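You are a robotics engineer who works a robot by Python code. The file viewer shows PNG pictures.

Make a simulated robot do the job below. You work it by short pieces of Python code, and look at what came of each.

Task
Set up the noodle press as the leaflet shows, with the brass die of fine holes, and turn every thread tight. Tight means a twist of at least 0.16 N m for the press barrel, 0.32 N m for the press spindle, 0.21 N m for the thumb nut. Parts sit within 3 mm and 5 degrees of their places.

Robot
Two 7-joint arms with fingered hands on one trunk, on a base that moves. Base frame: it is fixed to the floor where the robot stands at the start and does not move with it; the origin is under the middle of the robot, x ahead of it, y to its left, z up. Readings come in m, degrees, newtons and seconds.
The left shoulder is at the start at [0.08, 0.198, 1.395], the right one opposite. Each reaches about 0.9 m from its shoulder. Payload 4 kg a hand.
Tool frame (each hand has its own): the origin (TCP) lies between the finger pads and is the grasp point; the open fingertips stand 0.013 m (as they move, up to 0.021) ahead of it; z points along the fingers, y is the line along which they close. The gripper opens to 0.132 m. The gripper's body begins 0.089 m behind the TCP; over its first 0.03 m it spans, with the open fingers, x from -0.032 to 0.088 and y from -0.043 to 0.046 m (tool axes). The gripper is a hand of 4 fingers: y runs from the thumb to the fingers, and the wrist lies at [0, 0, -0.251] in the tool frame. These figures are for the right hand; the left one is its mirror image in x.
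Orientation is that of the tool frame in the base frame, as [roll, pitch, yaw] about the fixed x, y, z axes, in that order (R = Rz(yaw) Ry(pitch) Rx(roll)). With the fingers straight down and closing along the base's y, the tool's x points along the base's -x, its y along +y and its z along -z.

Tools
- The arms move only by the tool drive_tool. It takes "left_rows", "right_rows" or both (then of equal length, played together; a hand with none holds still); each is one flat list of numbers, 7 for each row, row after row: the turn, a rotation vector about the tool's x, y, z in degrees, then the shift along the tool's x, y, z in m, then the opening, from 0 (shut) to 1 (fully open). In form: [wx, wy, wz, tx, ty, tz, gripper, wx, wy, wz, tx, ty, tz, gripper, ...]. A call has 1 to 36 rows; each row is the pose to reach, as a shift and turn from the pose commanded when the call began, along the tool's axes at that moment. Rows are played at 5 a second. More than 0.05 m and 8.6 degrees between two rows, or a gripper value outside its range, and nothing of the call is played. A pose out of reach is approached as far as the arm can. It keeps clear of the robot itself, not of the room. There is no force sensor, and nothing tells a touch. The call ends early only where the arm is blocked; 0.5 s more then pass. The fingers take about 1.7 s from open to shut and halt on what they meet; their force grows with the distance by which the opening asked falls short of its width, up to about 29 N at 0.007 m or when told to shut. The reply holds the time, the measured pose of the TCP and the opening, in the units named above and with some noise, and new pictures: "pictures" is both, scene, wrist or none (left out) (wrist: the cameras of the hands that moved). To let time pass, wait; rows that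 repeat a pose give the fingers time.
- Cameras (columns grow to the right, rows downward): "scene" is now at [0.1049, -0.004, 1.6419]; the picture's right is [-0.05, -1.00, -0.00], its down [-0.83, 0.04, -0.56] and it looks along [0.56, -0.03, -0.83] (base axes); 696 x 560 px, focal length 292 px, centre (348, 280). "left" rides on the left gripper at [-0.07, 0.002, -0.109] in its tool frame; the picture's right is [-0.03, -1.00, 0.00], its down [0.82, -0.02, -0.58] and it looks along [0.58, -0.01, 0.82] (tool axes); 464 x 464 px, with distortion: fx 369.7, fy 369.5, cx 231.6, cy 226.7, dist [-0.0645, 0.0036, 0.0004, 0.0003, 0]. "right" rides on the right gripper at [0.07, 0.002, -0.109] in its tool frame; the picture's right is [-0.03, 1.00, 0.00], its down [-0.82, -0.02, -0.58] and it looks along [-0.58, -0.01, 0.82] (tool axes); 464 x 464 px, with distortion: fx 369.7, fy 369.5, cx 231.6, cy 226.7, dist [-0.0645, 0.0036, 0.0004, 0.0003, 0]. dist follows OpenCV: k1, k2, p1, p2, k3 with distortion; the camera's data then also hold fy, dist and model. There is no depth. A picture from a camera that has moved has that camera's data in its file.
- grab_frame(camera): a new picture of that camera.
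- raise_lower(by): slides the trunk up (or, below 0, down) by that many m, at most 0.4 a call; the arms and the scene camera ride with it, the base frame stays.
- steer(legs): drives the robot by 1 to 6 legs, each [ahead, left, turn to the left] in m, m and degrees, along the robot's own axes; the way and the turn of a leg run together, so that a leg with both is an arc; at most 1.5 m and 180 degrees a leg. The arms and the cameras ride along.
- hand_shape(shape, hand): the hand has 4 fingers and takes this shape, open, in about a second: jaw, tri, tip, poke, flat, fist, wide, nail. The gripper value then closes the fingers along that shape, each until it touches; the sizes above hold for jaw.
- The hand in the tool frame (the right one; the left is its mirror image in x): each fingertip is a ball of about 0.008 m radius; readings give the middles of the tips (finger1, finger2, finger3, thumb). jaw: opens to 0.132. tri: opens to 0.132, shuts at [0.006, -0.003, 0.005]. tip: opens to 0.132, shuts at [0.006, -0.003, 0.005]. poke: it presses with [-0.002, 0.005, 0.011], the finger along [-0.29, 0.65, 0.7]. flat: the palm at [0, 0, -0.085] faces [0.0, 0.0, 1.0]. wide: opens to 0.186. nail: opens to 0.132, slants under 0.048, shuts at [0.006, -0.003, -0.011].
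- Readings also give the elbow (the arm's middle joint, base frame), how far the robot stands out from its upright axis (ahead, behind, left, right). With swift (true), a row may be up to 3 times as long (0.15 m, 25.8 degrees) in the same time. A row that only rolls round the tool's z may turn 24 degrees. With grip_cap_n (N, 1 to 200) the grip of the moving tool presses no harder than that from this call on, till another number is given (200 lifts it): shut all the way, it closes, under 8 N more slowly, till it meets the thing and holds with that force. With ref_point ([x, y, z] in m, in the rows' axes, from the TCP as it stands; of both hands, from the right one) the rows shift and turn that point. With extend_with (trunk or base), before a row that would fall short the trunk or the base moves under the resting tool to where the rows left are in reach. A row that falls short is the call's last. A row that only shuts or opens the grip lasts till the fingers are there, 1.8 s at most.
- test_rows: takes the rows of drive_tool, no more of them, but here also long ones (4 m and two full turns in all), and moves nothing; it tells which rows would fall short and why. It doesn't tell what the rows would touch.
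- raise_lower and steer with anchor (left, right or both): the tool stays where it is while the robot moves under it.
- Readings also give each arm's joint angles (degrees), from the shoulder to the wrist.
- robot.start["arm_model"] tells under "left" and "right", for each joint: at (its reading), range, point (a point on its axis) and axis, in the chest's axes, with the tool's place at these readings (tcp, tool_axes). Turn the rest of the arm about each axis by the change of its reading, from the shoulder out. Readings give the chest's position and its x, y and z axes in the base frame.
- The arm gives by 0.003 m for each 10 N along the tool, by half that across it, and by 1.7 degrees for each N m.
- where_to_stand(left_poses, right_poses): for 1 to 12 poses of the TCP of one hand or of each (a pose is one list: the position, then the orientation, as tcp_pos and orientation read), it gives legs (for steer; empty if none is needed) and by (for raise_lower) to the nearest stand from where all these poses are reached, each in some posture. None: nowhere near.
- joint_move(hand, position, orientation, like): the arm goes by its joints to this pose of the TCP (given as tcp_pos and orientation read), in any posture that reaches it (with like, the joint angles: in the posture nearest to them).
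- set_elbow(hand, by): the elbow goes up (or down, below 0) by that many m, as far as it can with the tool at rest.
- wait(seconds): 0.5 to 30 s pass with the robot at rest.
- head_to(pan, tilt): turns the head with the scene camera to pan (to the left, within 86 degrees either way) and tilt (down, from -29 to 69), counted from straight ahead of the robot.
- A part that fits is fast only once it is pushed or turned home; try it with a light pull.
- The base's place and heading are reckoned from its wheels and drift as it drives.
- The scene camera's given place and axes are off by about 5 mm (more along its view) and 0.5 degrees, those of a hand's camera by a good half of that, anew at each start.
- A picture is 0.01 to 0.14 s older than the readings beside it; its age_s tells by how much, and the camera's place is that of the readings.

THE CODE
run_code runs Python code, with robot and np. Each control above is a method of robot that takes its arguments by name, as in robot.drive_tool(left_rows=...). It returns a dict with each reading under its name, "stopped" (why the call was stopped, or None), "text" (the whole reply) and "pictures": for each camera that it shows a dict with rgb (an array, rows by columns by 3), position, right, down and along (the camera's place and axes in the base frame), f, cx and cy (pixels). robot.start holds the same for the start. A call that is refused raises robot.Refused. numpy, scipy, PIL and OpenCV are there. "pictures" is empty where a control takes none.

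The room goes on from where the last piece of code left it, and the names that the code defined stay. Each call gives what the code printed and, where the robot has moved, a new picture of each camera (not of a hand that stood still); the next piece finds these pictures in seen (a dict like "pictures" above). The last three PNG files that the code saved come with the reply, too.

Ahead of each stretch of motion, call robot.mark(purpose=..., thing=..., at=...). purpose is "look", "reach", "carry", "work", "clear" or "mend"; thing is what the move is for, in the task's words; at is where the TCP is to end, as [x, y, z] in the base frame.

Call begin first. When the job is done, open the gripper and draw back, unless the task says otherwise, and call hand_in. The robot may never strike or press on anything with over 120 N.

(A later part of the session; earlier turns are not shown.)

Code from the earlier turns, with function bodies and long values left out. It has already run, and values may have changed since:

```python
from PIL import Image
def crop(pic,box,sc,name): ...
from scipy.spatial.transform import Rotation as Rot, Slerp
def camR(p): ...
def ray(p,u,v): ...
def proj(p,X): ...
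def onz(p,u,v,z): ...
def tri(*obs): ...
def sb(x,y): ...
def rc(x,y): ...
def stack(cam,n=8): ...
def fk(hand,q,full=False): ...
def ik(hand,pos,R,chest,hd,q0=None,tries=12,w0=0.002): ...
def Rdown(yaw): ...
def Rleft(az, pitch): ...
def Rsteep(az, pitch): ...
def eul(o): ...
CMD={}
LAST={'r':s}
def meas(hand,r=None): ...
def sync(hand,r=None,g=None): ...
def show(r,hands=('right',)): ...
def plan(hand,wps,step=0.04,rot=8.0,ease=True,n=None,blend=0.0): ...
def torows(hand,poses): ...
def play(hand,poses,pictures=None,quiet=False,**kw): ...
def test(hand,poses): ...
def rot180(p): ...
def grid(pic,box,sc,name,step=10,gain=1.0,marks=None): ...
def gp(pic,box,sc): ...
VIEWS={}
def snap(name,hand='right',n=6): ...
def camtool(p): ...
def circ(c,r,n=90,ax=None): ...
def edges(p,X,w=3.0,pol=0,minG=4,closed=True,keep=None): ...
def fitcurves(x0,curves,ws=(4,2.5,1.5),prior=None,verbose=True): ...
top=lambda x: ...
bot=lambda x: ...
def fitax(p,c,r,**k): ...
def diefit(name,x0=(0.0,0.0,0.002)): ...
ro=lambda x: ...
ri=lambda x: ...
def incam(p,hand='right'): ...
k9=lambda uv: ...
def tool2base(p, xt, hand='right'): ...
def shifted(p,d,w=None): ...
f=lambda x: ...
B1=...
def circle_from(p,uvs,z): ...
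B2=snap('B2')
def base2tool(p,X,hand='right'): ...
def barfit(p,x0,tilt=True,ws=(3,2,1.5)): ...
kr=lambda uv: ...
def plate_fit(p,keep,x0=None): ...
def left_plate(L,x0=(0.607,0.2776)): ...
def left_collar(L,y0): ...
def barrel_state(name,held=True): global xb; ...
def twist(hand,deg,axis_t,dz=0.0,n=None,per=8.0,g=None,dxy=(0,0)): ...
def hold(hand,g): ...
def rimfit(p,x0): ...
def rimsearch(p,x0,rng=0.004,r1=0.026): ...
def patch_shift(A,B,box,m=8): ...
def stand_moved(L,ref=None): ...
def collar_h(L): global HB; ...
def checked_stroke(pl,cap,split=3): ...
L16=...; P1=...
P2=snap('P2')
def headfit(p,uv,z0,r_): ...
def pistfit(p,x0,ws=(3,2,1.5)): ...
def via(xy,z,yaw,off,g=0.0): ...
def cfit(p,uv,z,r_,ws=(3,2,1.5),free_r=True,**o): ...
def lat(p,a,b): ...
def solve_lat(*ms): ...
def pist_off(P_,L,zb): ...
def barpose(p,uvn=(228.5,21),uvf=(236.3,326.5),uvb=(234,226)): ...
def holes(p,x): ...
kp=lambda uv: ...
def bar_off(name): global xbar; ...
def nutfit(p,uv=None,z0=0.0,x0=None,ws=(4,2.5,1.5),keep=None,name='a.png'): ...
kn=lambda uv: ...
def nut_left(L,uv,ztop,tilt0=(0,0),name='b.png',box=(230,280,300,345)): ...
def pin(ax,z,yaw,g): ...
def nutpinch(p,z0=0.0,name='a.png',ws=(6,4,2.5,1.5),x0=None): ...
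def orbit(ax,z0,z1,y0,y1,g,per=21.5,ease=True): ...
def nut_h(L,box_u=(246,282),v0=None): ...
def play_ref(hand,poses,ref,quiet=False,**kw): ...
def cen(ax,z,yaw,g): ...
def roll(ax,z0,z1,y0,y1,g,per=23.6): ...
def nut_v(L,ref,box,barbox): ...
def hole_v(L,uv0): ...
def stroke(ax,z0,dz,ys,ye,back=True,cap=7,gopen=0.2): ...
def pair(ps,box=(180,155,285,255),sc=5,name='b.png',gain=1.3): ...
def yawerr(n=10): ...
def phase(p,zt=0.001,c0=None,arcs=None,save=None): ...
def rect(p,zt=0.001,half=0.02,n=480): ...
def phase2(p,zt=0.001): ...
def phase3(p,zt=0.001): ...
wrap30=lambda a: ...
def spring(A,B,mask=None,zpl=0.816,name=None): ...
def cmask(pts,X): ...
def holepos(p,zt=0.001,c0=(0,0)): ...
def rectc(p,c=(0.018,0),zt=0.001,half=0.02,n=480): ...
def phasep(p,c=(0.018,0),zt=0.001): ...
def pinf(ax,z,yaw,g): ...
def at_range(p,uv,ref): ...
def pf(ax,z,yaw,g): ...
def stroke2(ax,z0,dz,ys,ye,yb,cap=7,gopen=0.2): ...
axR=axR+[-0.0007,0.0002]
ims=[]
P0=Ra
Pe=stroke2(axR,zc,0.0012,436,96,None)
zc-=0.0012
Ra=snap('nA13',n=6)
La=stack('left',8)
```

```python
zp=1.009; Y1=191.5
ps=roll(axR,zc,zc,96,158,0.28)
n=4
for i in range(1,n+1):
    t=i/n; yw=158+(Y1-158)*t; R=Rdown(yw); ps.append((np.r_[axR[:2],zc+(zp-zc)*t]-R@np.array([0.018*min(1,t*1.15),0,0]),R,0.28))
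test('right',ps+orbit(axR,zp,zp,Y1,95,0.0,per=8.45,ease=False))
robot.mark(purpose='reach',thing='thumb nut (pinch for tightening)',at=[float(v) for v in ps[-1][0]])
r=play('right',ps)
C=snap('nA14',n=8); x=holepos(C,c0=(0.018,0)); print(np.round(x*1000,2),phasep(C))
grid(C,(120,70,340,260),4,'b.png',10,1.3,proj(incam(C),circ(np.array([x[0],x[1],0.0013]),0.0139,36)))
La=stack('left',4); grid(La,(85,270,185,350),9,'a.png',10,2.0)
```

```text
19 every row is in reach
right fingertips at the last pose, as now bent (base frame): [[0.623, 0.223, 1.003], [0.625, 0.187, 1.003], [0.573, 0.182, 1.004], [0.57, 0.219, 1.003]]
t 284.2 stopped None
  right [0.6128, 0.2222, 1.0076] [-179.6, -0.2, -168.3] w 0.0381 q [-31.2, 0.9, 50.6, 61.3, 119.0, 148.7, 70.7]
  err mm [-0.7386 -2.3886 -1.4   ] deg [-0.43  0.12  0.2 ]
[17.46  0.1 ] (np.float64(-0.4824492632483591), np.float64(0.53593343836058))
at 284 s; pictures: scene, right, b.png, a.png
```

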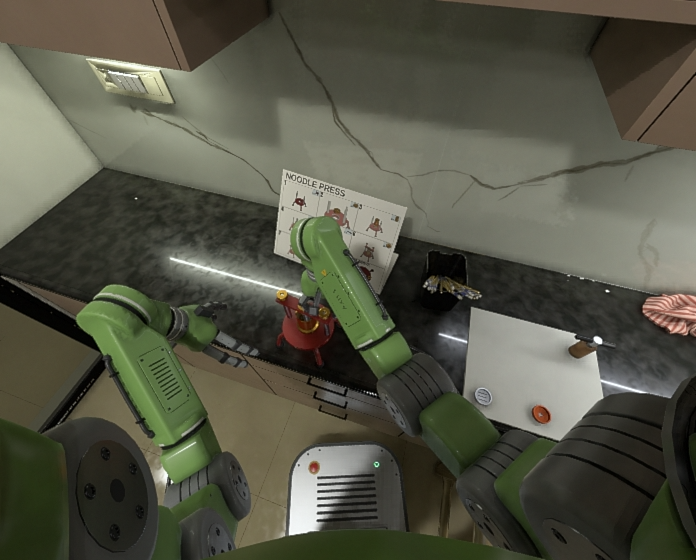

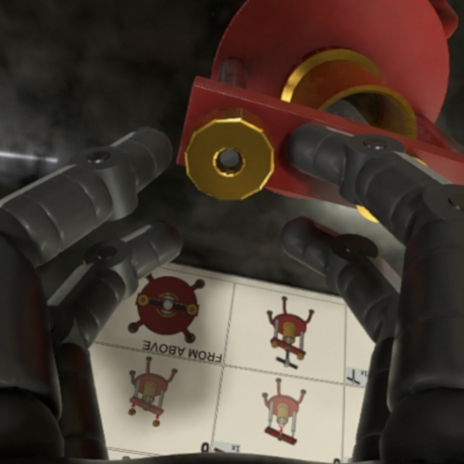

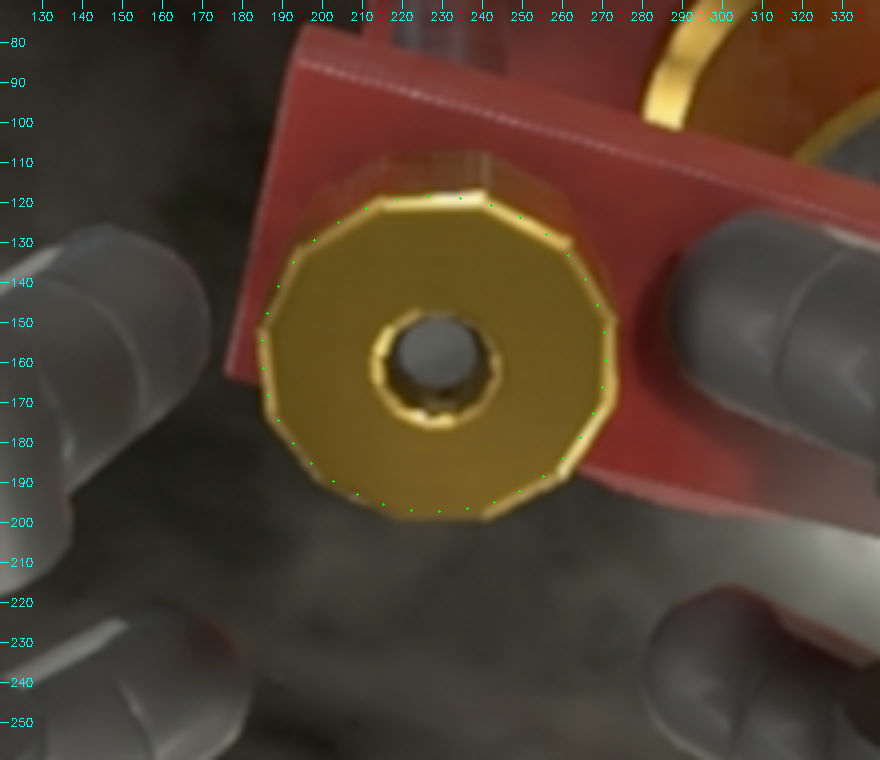

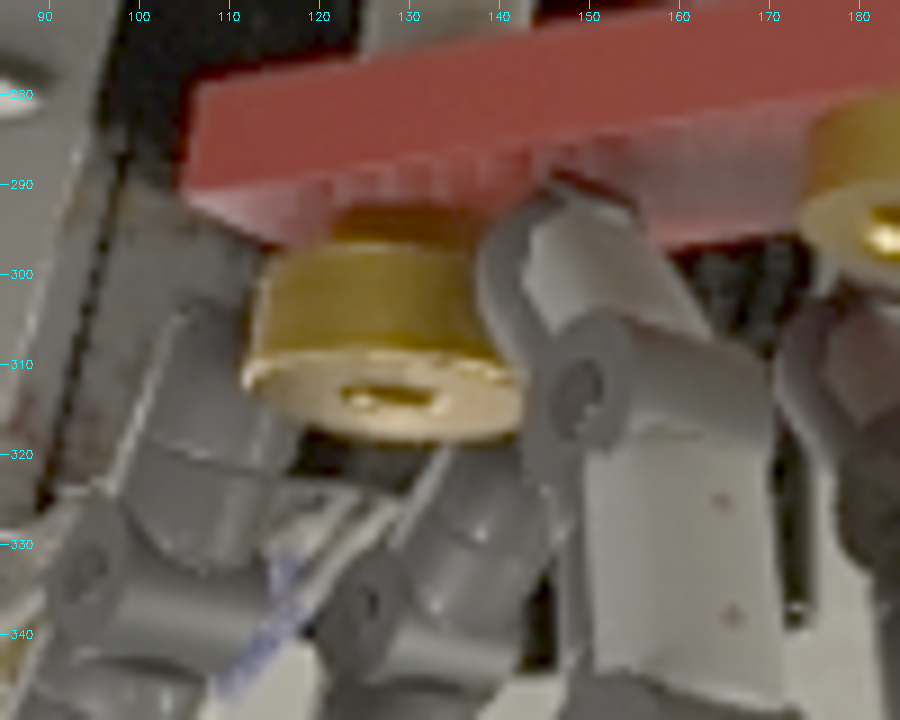

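```python
robot.mark(purpose='work',thing='thumb nut (tighten)',at=[float(v) for v in pin(axR,zp,Y1-60,0)[0]])
yaw=Y1; ims=[rectc(C,n=240)]; lag=0; php=phasep(C)[0]; ps=[pin(axR,zp,yaw,0.0)]*3; e1=0
while yaw>95:
    d=16.8 if e1<0.5 else 8.4
    ps=ps+orbit(axR,zp,zp,yaw,yaw-d,0.0,per=8.45,ease=False); yaw-=d
    r=play('right',ps,grip_cap_n=29,quiet=True); ps=[]
    p,R=meas('right',r); e1=Rot.from_matrix(R@CMD['right'][1].T).as_rotvec(degrees=True)[2]
    Pe=snap('nA15',n=8); La=stack('left',3); sm=stand_moved(La,L16); ph,q=phasep(Pe); ims.append(rectc(Pe,n=240)); dl=wrap30(php-ph-7)+7; lag+=dl; php=ph
    print('yaw %.1f'%yaw,'err %.2f'%e1,'j7',r['right_joint angles'][5:],'phase %.1f q %.2f lag %.1f'%(ph,q,lag),np.round(r['right_fingertips'],4).tolist()[::3],((p-CMD['right'][0])*1000).round(1))
    if sm>1.9 or e1>0.85 or r['stopped']: break
Image.fromarray(np.hstack(ims)).save('b.png')
```

```text
feet shift px [-0.34 -0.04] [-0.03 -0.13] match 0.98
yaw 174.7 err 0.00 j7 [151.3, 84.9] phase 13.2 q 0.47 lag 16.3 [[0.0175, 0.0184, 0.0049], [0.019, -0.019, 0.0038]] [ 0.9 -0.7 -1.3]
   feet shift px [-0.99  0.34] [-0.74  0.66] match 0.97
yaw 157.9 err -0.10 j7 [154.6, 98.7] phase 10.2 q 0.52 lag 19.3 [[0.0176, 0.0184, 0.004], [0.0186, -0.0177, 0.0038]] [ 1.6 -0.5 -1.8]
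   feet shift px [-0.89  0.49] [-0.74  0.09] match 0.99
yaw 141.1 err 0.10 j7 [158.1, 112.2] phase 9.8 q 0.57 lag 19.7 [[0.0176, 0.0184, 0.004], [0.0186, -0.0177, 0.0038]] [ 1.9 -1.8 -0.7]
   feet shift px [-0.36 -0.18] [-0.03  0.09] match 0.98
yaw 124.3 err 0.10 j7 [162.0, 125.6] phase 9.4 q 0.61 lag 20.1 [[0.0176, 0.0184, 0.004], [0.0186, -0.0177, 0.0038]] [ 1.4 -1.7 -1.3]
   feet shift px [-0.99  0.26] [-0.74  0.88] match 0.97
yaw 107.5 err -0.10 j7 [164.8, 140.3] phase 8.9 q 0.56 lag 20.7 [[0.0176, 0.0184, 0.004], [0.0186, -0.0177, 0.0038]] [-0.4 -1.9 -1.1]
   feet shift px [-0.89  0.25] [-0.7   0.75] match 0.98
yaw 90.7 err 0.20 j7 [164.6, 157.6] phase 8.3 q 0.48 lag 21.2 [[0.0183, 0.019, 0.0047], [0.0196, -0.0173, 0.0041]] [-0.3  0.1 -0.8]
at 291 s; pictures: scene, right, b.png
```

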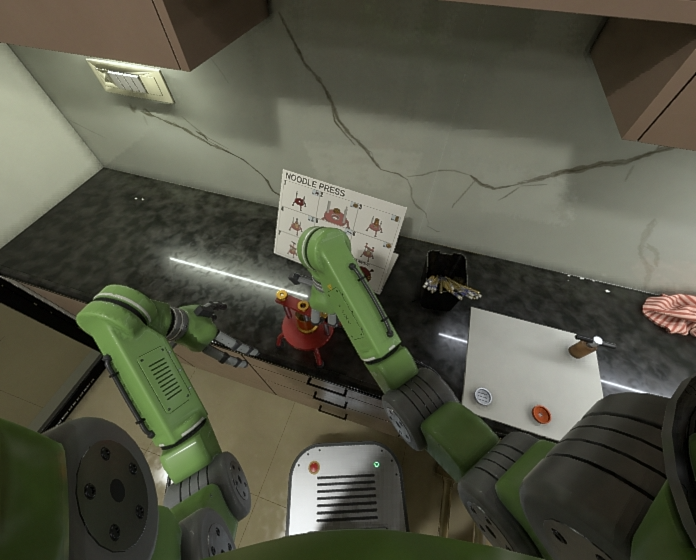

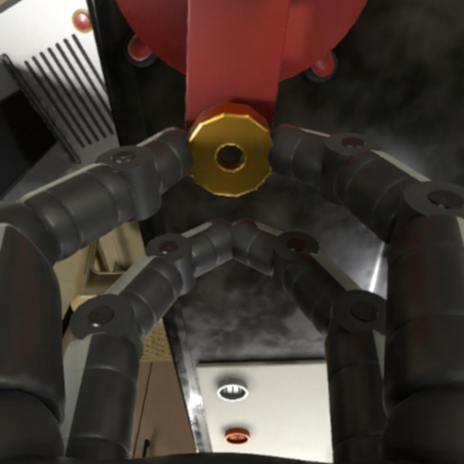

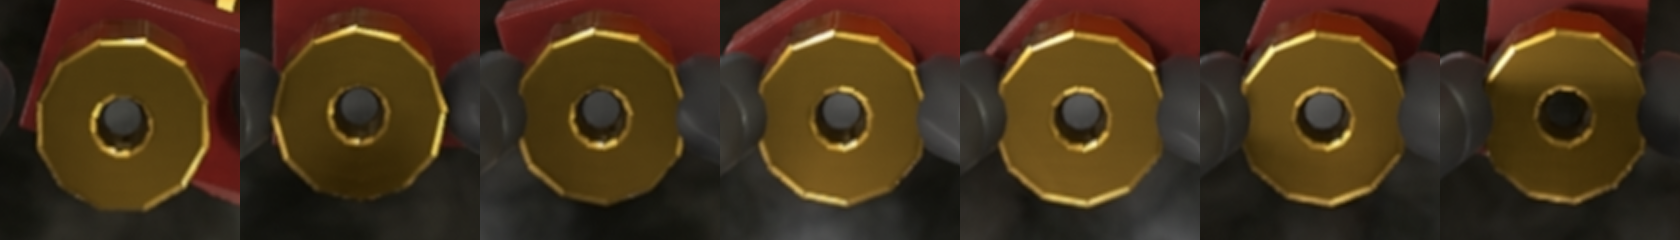

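```python
A=Pe
r=play('right',hold('right',0.27),quiet=True); B=snap('nA16',n=8); print(phasep(B)); spring(A,B,cmask)
Y1=yaw+wrap30(-phasep(B)[0]-15)+15+90; Y1=Y1 if Y1<204 else Y1-30; print(Y1)
robot.mark(purpose='work',thing='thumb nut (wind back and tighten)',at=[float(v) for v in pin(axR,zp,Y1-60,0)[0]])
r=play('right',orbit(axR,zp,zp,yaw,Y1,0.27,per=8.45,ease=False))
C=snap('nA17',n=8); print(np.round(holepos(C,c0=(0.018,0))*1000,2),phasep(C))
yaw=Y1; ims=[rectc(C,n=240)]; lag=0; php=phasep(C)[0]; ps=[pin(axR,zp,yaw,0.0)]*5; e1=0
while yaw>100:
    d=16.8 if e1<0.5 else 8.4
    ps=ps+orbit(axR,zp,zp,yaw,yaw-d,0.0,per=8.45,ease=False); yaw-=d
    r=play('right',ps,grip_cap_n=29,quiet=True); ps=[]
    p,R=meas('right',r); e1=Rot.from_matrix(R@CMD['right'][1].T).as_rotvec(degrees=True)[2]
    Pe=snap('nA18',n=8); La=stack('left',3); sm=stand_moved(La,L16); ph,q=phasep(Pe); ims.append(rectc(Pe,n=240)); dl=wrap30(php-ph-7)+7; lag+=dl; php=ph
    print('yaw %.1f'%yaw,'err %.2f'%e1,'j7',r['right_joint angles'][5:],'phase %.1f q %.2f lag %.1f'%(ph,q,lag),np.round(r['right_fingertips'],4).tolist()[::3],((p-CMD['right'][0])*1000).round(1))
    if sm>1.9 or e1>0.85 or r['stopped']: break
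Image.fromarray(np.hstack(ims)).save('b.png')
```

```text
(np.float64(7.804490184474467), np.float64(0.5656174379853991))
  spring rot [ 0.115  0.021 -0.081] shift [-0.4   0.68  1.16] n 228 inl 192
202.89550981552551
t 296.3 stopped None
  right [0.6126, 0.227, 1.0079] [-179.5, -0.2, -156.8] w 0.0366 q [-31.6, -2.2, 59.9, 51.7, 124.7, 141.5, 65.2]
  err mm [ 0.1181 -1.0029 -1.1   ] deg [-0.54 -0.01  0.31]
[18.07 -0.44] (np.float64(0.1646497117730698), np.float64(0.5008956860988083))
   feet shift px [-0.48 -0.11] [-0.1  -0.07] match 0.98
yaw 186.1 err -0.10 j7 [144.0, 79.8] phase 12.8 q 0.46 lag 17.4 [[0.0187, 0.0187, 0.0044], [0.0185, -0.0183, 0.0042]] [ 0.6 -1.2 -1.1]
   feet shift px [-0.79  0.99] [-0.19  0.33] match 0.97
yaw 169.3 err 0.40 j7 [146.8, 93.7] phase 6.8 q 0.49 lag 23.4 [[0.0187, 0.0187, 0.0044], [0.0178, -0.017, 0.0036]] [ 0.  -1.4 -0.3]
   feet shift px [-0.61 -0.22] [-0.18  0.13] match 0.97
yaw 152.5 err 0.50 j7 [148.6, 108.7] phase 1.8 q 0.57 lag 28.3 [[0.0187, 0.0187, 0.0044], [0.0178, -0.017, 0.0036]] [ 2.3 -2.1 -0.9]
   feet shift px [-0.94  0.78] [-0.28  0.56] match 0.98
yaw 144.1 err 0.40 j7 [150.2, 115.7] phase -1.0 q 0.55 lag 31.2 [[0.0187, 0.0187, 0.0044], [0.0176, -0.0167, 0.0041]] [-1.2 -0.4 -1.8]
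   feet shift px [-1.02  0.86] [-0.55  0.9 ] match 0.97
yaw 127.3 err 0.80 j7 [153.5, 129.5] phase -8.2 q 0.54 lag 38.4 [[0.0187, 0.0187, 0.0044], [0.0169, -0.0179, 0.0046]] [ 0.4 -0.3 -2. ]
   feet shift px [-0.29  0.02] [ 0.01 -0.28] match 0.98
yaw 118.9 err 1.40 j7 [155.0, 136.2] phase -11.8 q 0.62 lag 41.9 [[0.0187, 0.0187, 0.0044], [0.0169, -0.0179, 0.0046]] [ 0.2  0.1 -1. ]
at 303 s; pictures: scene, right, b.png
```

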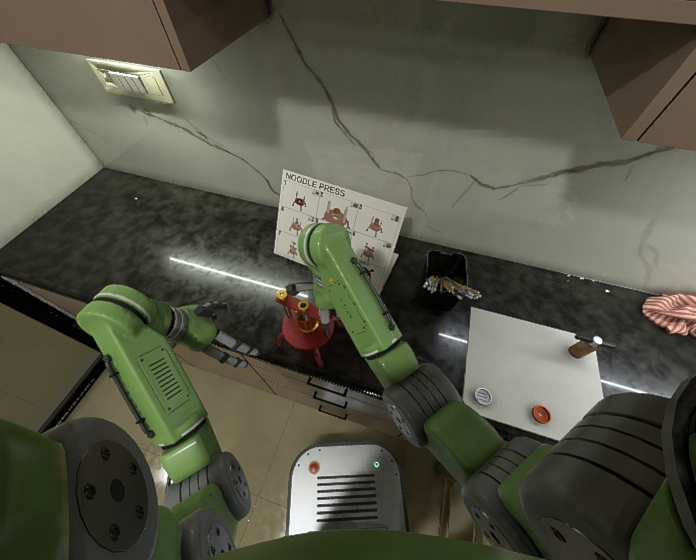

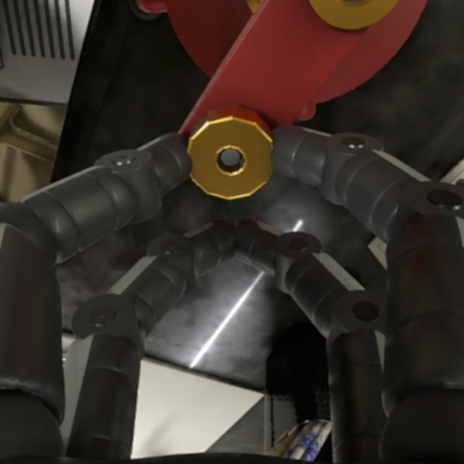

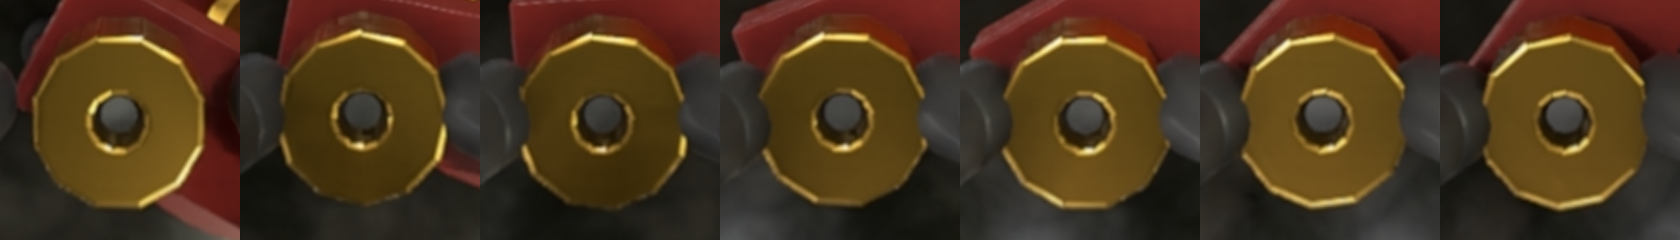

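```python
A=snap('nA19',n=10)
robot.mark(purpose='clear',thing='thumb nut',at=[float(v) for v in CMD['right'][0]])
r=play('right',hold('right',0.3))
B=snap('nA20',n=10); print('phase',phasep(A),phasep(B))
s=spring(A,B,cmask); print('torque ~',-s/1.7)
La=stack('left',6); print(stand_moved(La,L16))
Sa=stack('scene',8); grid(Sa,(545,315,635,385),11,'a.png',10,1.3)
for nm in ('P1','P2','B1','B2'):
    p=VIEWS.get(nm) or globals().get(nm)
    if p is not None: print(nm,np.round(p['position'],3),proj(p,[0.811,-0.487,0.90]))
```

```text
t 304.1 stopped None
  right [0.6056, 0.2045, 1.0094] [-179.8, 0.2, 119.0] w 0.0399 q [-30.6, -2.1, 48.6, 69.0, 113.4, 155.5, 137.0]
  err mm [ 1.0022 -0.741   0.4   ] deg [-0.27  0.08  0.1 ]
phase (np.float64(-11.700686893742146), np.float64(0.6216003355153735)) (np.float64(-14.369940790100515), np.float64(0.6182857651781752))
  spring rot [-0.044  0.137 -1.281] shift [1.93 0.85 1.25] n 163 inl 96
torque ~ 0.7534705482463715
   feet shift px [-0.38 -0.02] [-0.05 -0.2 ] match 0.98
0.37546527
P1 [ 0.535 -0.505  1.054] [201.5562 402.0343]
P2 [ 0.539 -0.498  1.025] [189.6003 434.8529]
B1 [ 0.614 -0.521  1.044] [154.25  347.012]
B2 [ 0.614 -0.519  0.994] [136.0895 423.8554]
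at 304 s; pictures: scene, right, a.png
```

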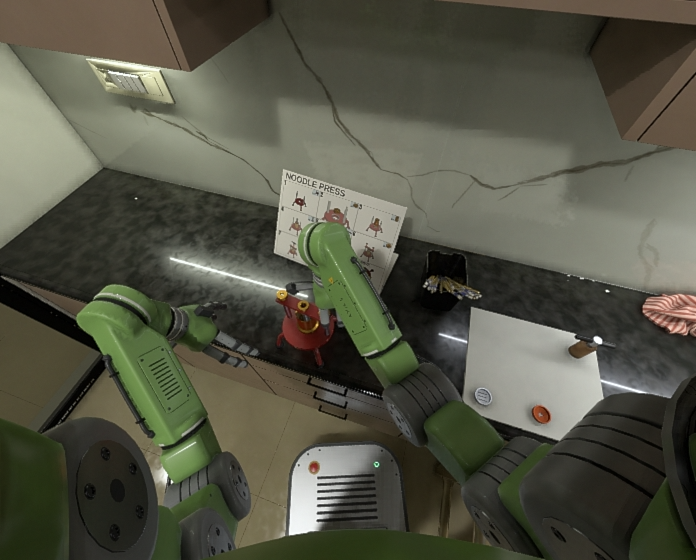

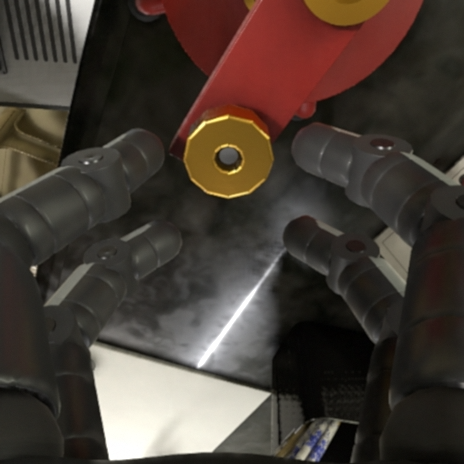

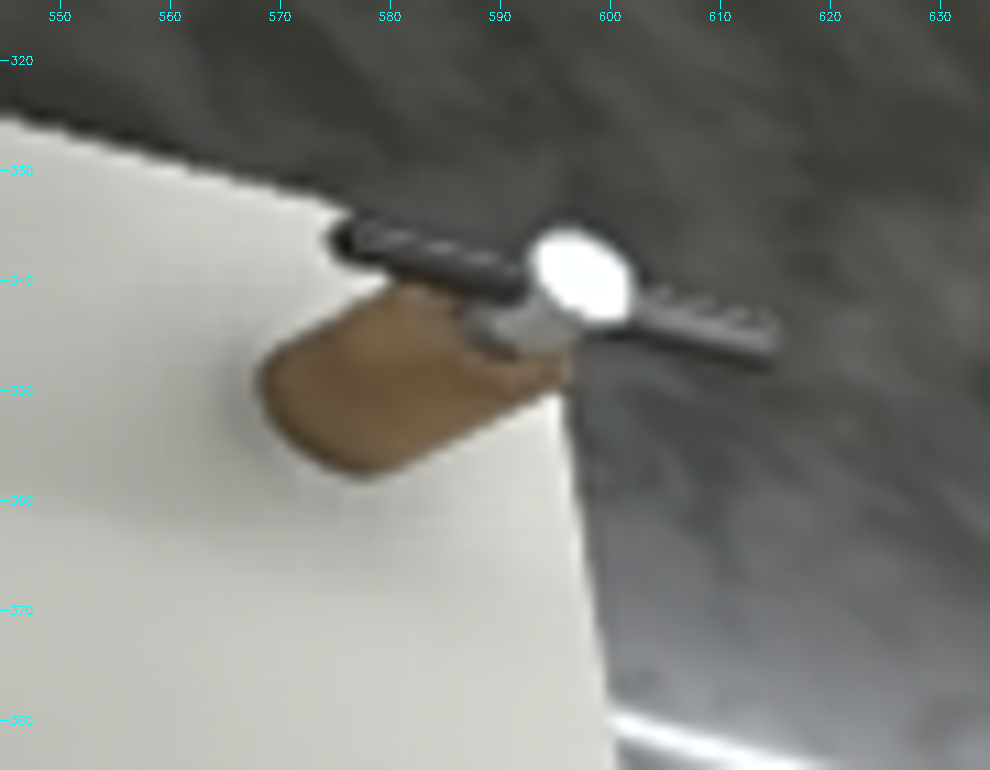

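```python
pB1=VIEWS.get('B1') or B1; pB2=VIEWS.get('B2') or B2; pP1=VIEWS.get('P1') or P1; pP2=VIEWS.get('P2') or P2
ims=[]
for p,bx in ((pB1,(70,240,250,400)),(pP1,(110,300,290,460))):
    grid(p,bx,4.5,'a.png',10,1.4); ims.append(np.array(Image.open('a.png')))
Image.fromarray(np.hstack(ims)).save('a.png')
grid(VIEWS['nB8'],(85,265,405,464),4,'b.png',20,1.2)
im=Image.open('b.png').rotate(180); im.save('b.png')
```

```text
at 304 s; pictures: a.png, b.png
```

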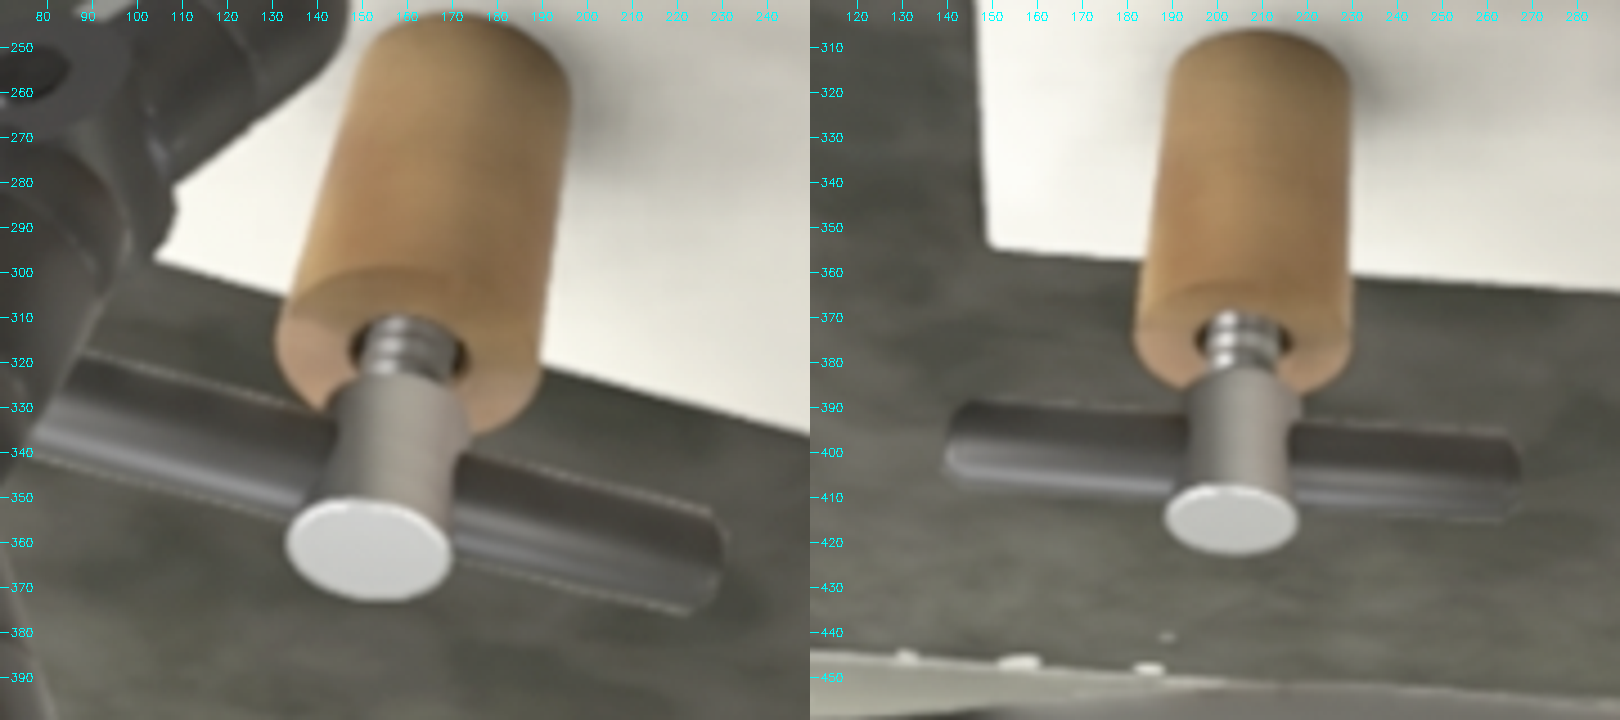

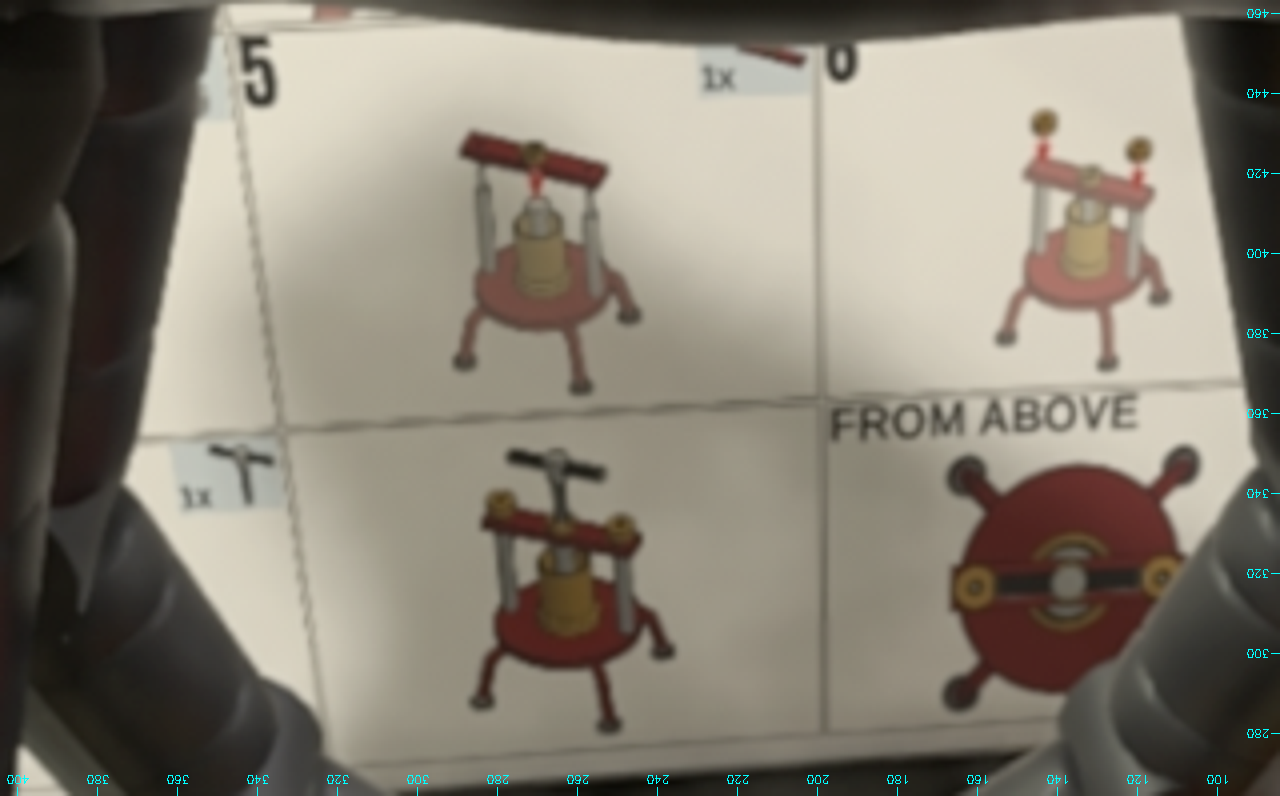

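```python
S=np.array([0.811,-0.487,0.911])
cur=[]
for p in (pB1,pP1,pP2,pB2):
    print(proj(p,S))
ims=[]
for p,bx in ((pB2,(50,304,230,464)),(pP2,(100,304,280,464))):
    grid(p,bx,4.5,'a.png',10,1.4); ims.append(np.array(Image.open('a.png')))
Image.fromarray(np.hstack(ims)).save('a.png')
```

```text
[151.1794 362.1459]
[200.661  415.6526]
[188.2784 450.755 ]
[131.8475 445.4666]
at 304 s; pictures: a.png
```

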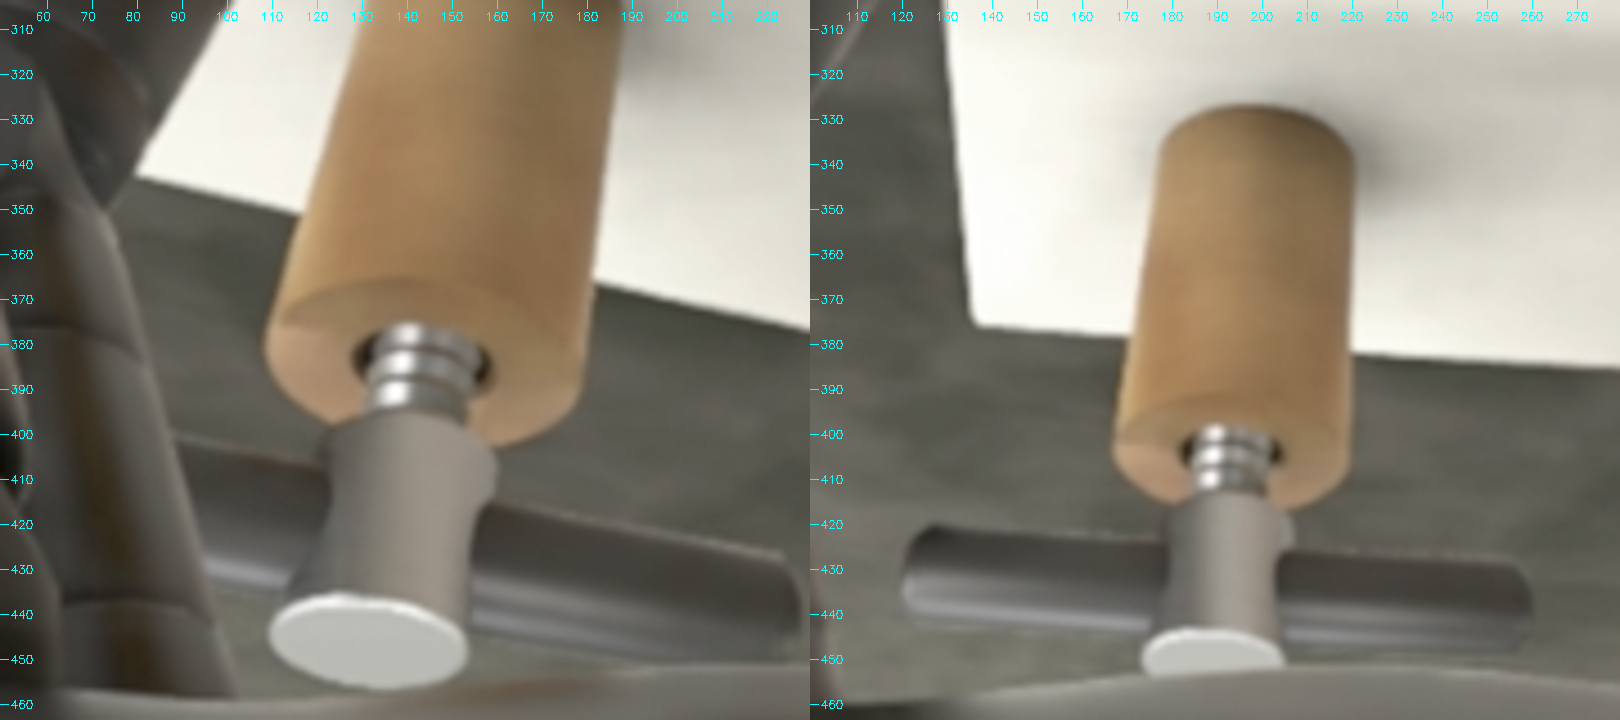

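```python
Xh,e=tri((pB1,151.6,361.7),(pP1,203.3,415.0),(pB2,131.5,446.2),(pP2,189.3,451.0)); print('hub top',Xh,e)
Xw,e=tri((pB1,160.3,317.5),(pP1,206.3,375.3),(pB2,143.5,384.3),(pP2,193.5,403.8)); print('holder top',Xw,e)
print('scene',onz(Sa,597.4,339.5,Xh[2]),onz(Sa,576,336,Xh[2]-0.011),onz(Sa,614,346,Xh[2]-0.011))
for p,w,uvs in ((pB2,44.5,(131.5,446.2)),(pB1,36.5,(151.6,361.7)),(pP1,29.5,(203.3,415))):
    a=onz(p,uvs[0]-w/2,uvs[1],Xh[2]); b=onz(p,uvs[0]+w/2,uvs[1],Xh[2]); print('hub dia',np.linalg.norm(a-b))
zb=Xh[2]-0.011
for p,a,b in ((pP1,(140.5,398.5),(267,405.3)),(pP2,(121.5,431.5),(259.5,438.7))):
    A_=onz(p,*a,zb);B_=onz(p,*b,zb); print('bar',A_,B_,np.linalg.norm(A_-B_),np.degrees(np.arctan2(*(A_-B_)[1::-1])))
print('rod dia',np.linalg.norm(onz(pB2,131,391,0.883)-onz(pB2,154,392,0.883)),'hole',np.linalg.norm(onz(pB2,128,383,Xw[2])-onz(pB2,159,386,Xw[2])))
for uv in ((140,377),(139.5,383.8),(138,390.3),(139,395)):
    print(at_range(pB2,uv,Xw-[0.006,0,0])[2])
print('bar dia px 22.5 ->',22.5/369.7*np.linalg.norm(Xh-pP2['position'])*0.74)
```

```text
hub top [ 0.8117 -0.4862  0.9105] [0.0006, 0.0013, 0.0009, 0.0003]
holder top [ 0.8127 -0.486   0.8753] [0.001, 0.0016, 0.0012, 0.0001]
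scene [ 0.8162 -0.4918  0.9105] [ 0.8155 -0.4442  0.8995] [ 0.8181 -0.5405  0.8995]
hub dia 0.022838513347210068
hub dia 0.022299595878961808
hub dia 0.02243889397096295
bar [ 0.8147 -0.5345  0.8995] [ 0.8091 -0.4352  0.8995] 0.09950586212878657 -86.74439366855495
bar [ 0.8156 -0.5355  0.8995] [ 0.8106 -0.4361  0.8995] 0.09948818408377204 -87.09229510145829
rod dia 0.012716297133856105 hole 0.017857802385096724
0.8755019732107525
0.879648660871203
0.8835870507155786
0.8861976501705783
bar dia px 22.5 -> 0.013346174219343507
at 304 s; pictures: none, as the robot has not moved
```

```python
print(np.array(LAST['r']['chest position']),LAST['r']['trunk travel left (down, up)'])
def tr(poses,hand='right'):
    return robot.test_rows(**{hand+'_rows':torows(hand,poses)})['text']
for z in (1.07,1.085,1.10,1.115):
    for yw in (130,270,420):
        mid=[(np.array([0.605,0.24,1.04]),Rdown(119+(yw-119)/3),0.3),(np.array([0.604,0.27,1.05]),Rdown(119+(yw-119)*2/3),0.3)]
        print(z,yw,tr(mid+[(np.array([0.604,0.282,z]),Rdown(yw),0.3)]).split('\n')[0][:230])
for yw in (93,273):
    ps=[(np.array([0.61,0.2,1.04]),Rdown(119),0.3),(np.array([0.666,-0.06,0.99]),Rdown(119+(yw-119)*0.4),0.3),(np.array([0.70,-0.25,0.97]),Rdown(119+(yw-119)*0.7),0.3),(np.array([0.8117,-0.4862,0.95]),Rdown(yw),0.3),(np.array([0.8117,-0.4862,0.9035]),Rdown(yw),0.3)]
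    print(yw,tr(ps))
```

```text
[0.1951 0.0167 1.419 ] [-0.829, 0.011]
1.07 130 every row is in reach
1.07 270 every row is in reach
1.07 420 every row is in reach
1.085 130 every row is in reach
1.085 270 every row is in reach
1.085 420 every row is in reach
1.1 130 every row is in reach
1.1 270 every row is in reach
1.1 420 every row is in reach
1.115 130 every row is in reach
1.115 270 every row is in reach
1.115 420 every row is in reach
93 every row is in reach
right fingertips at the last pose, as now bent (base frame): [[0.84, -0.467, 0.899], [0.842, -0.503, 0.898], [0.787, -0.506, 0.899], [0.784, -0.47, 0.899]]
273 every row is in reach
right fingertips at the last pose, as now bent (base frame): [[0.786, -0.506, 0.899], [0.784, -0.47, 0.898], [0.839, -0.467, 0.899], [0.842, -0.503, 0.899]]
at 304 s; pictures: scene
```

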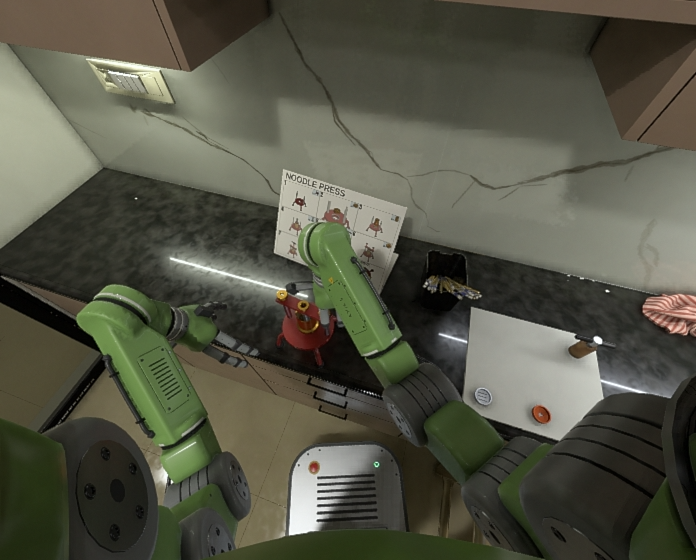

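```python
Image.fromarray(Sa['rgb']).crop((480,0,696,320)).resize((648,960),Image.BICUBIC).save('a.png')
w1=onz(Sa,600,292,0.816); w2=onz(Sa,450,247,0.816); print('wall',w1,w2)
o,d=ray(Sa,591,50); X=o+d*(w1[0]-o[0])/d[0]; print('cab bottom at wall',X,'front corner',onz(Sa,626,140,X[2]),onz(Sa,694,147,X[2]))
SP=np.array([0.8117,-0.4862]); YG=273
p0=CMD['right'][0]
path=plan('right',[(p0+[0.002,-0.004,0.028],Rdown(124),0.3),((0.65,0.09,1.035),Rdown(150),0.3),((0.668,-0.06,0.99),Rdown(180),0.3),((0.70,-0.26,0.97),Rdown(224),0.3),((0.79,-0.46,0.965),Rdown(268),0.3),((SP[0]-0.001,SP[1],0.94),Rdown(YG),0.3)],step=0.042)
print(len(path),tr(path+[cen(SP,0.9035,YG,0.3)]))
```

```text
wall [ 1.0752 -0.5894  0.816 ] [ 1.1084 -0.0748  0.816 ]
cab bottom at wall [ 1.0752 -0.1599  1.454 ] front corner [ 0.756  -0.1693  1.454 ] [ 0.7669 -0.2483  1.454 ]
22 every row is in reach
right fingertips at the last pose, as now bent (base frame): [[0.786, -0.506, 0.899], [0.784, -0.47, 0.898], [0.839, -0.467, 0.899], [0.842, -0.503, 0.899]]
at 304 s; pictures: scene, a.png
```

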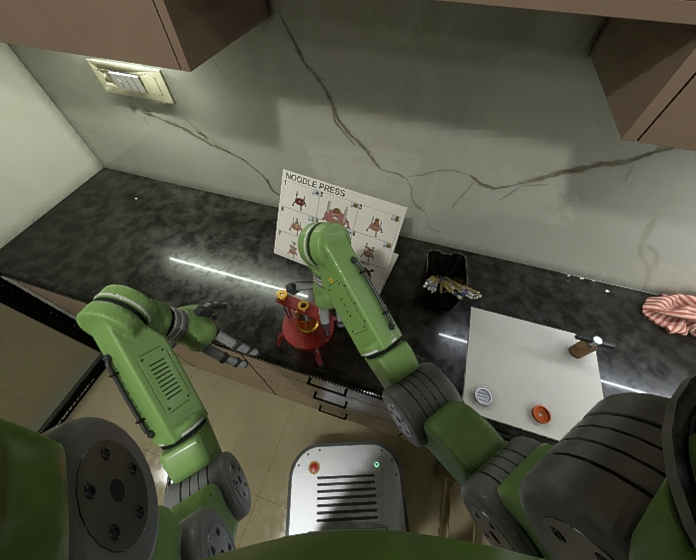

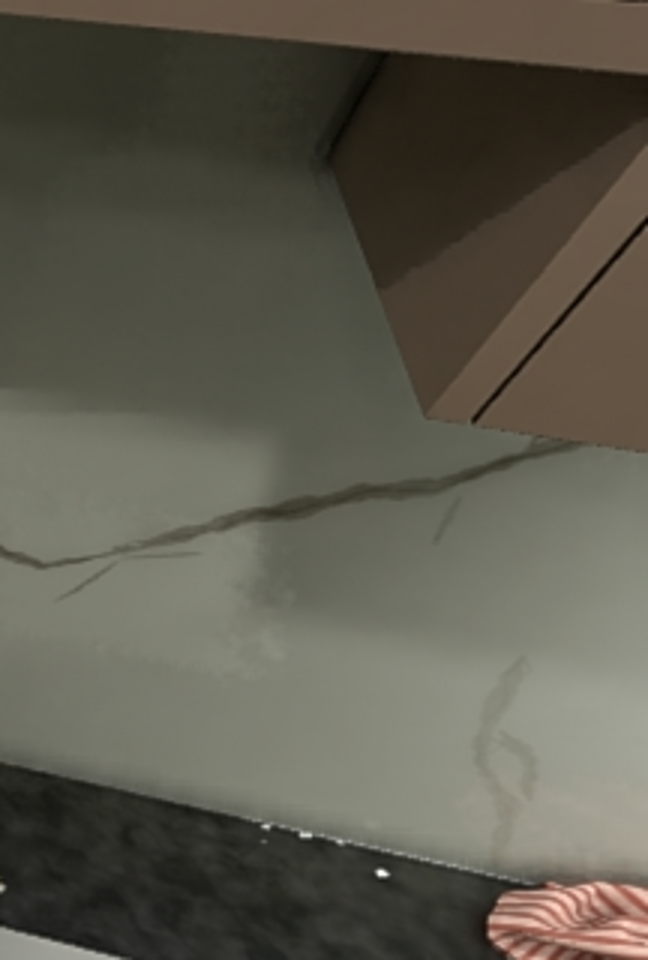

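```python
robot.mark(purpose='reach',thing='press spindle',at=[float(SP[0]),float(SP[1]),0.9035])
r=play('right',path)
K1=snap('sp1',n=8); Image.fromarray(K1['rgb']).resize((928,928),Image.BICUBIC).save('a.png'); print(proj(K1,Xh),r['chest position'])
```

```text
t 309.6 stopped None
  right [0.8148, -0.489, 0.9385] [179.9, 0.3, -87.0] w 0.0399 q [58.5, 46.2, 21.9, 13.5, 150.1, 98.2, -69.6]
  err mm [ 4.1 -2.8 -1.5] deg [0.29 0.12 0.  ]
[240.3653 178.8034] [0.1978, 0.014, 1.4148]
at 310 s; pictures: scene, right, a.png
```

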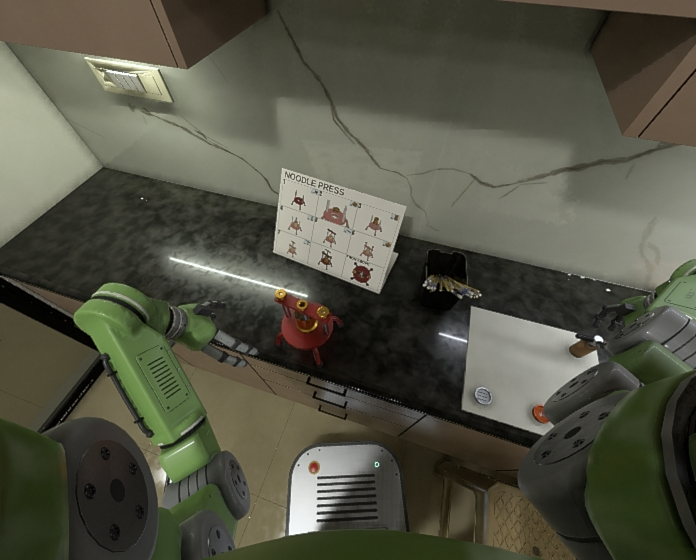

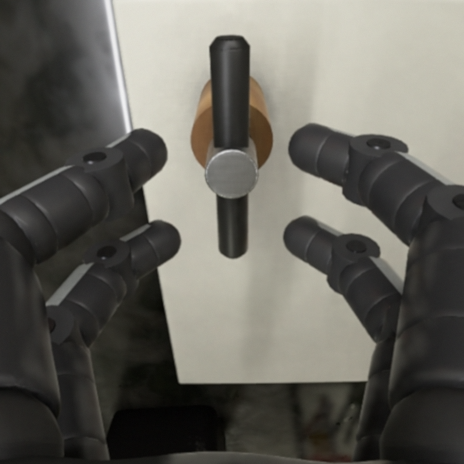

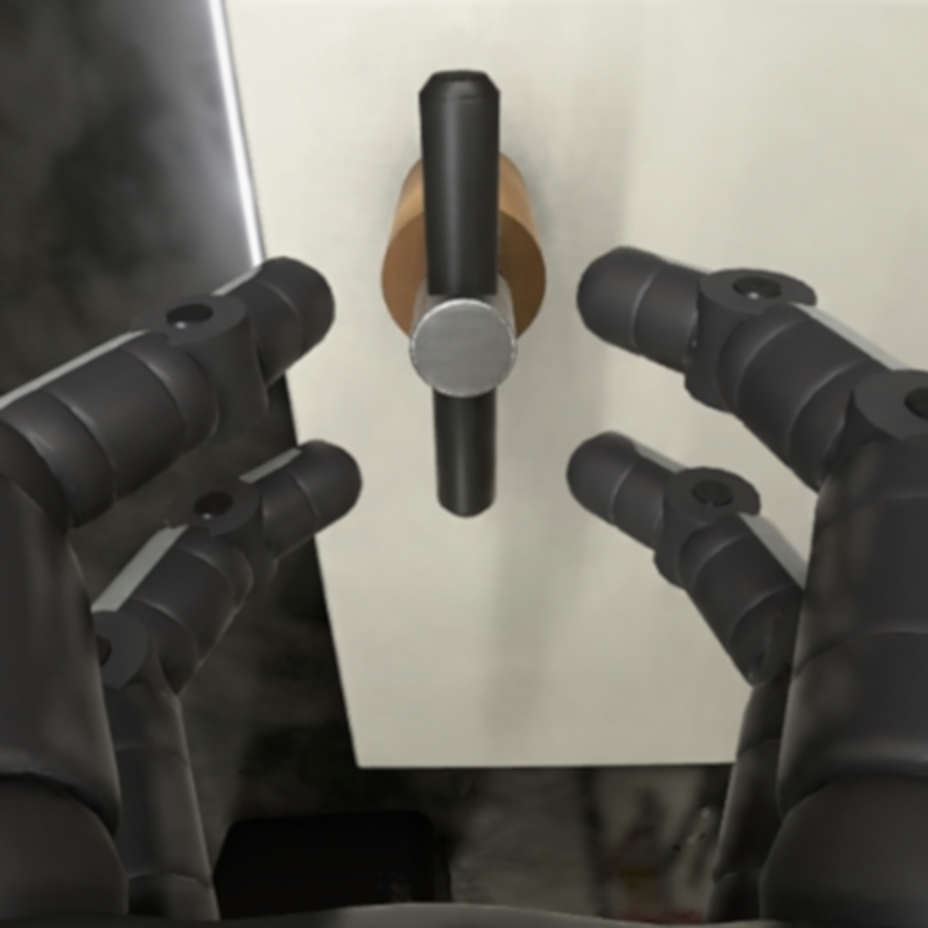

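```python
q=incam(K1); c=onz(q,231.5,173.5,0.028); print(c)
x=fitcurves(np.r_[c[:2],0.0112],[(q,lambda x:circ(np.array([x[0],x[1],0.028]),x[2],60),dict())],ws=(3,2,1.5))
pm,Rm=meas('right')
Xh2,e=tri((pB1,151.6,361.7),(pP1,203.3,415.0),(pB2,131.5,446.2),(K1,231.5,173.5)); print(Xh2,e)
for zt in (0.026,0.028,0.030): print(zt,onz(q,231.5,173.5,zt))
zb=0.039
e1_=onz(q,229.3,47,zb); e2_=onz(q,232.6,245,zb); print(e1_,e2_,np.degrees(np.arctan2(*(e1_-e2_)[1::-1])))
print('bar dia',np.linalg.norm(onz(q,210,55,zb)-onz(q,249.5,55,zb)))
print('holder centre',onz(q,231.8,138,0.0632))
grid(K1,(170,20,300,270),4,'a.png',10,1.3,np.vstack([proj(q,circ(np.array([x[0],x[1],0.028]),x[2],30)),proj(q,[e1_,e2_])]))
Lf=stack('left',10); grid(Lf,(90,200,310,340),5,'b.png',20,1.6)
```

```text
[-0.0009  0.0008  0.028 ]
fit [-0.0014  0.0007  0.0112] med px 0.15 n [56]
[ 0.8154 -0.486   0.9082] [0.0005, 0.0014, 0.0012, 0.0012]
0.026 [0.0001 0.0008 0.026 ]
0.028 [-0.0009  0.0008  0.028 ]
0.03 [-0.002   0.0008  0.03  ]
[0.0456 0.0011 0.039 ] [-0.0469  0.0002  0.039 ] 0.5884851648944727
bar dia 0.014703251496469314
holder centre [0.0004 0.001  0.0632]
at 310 s; pictures: a.png, b.png
```

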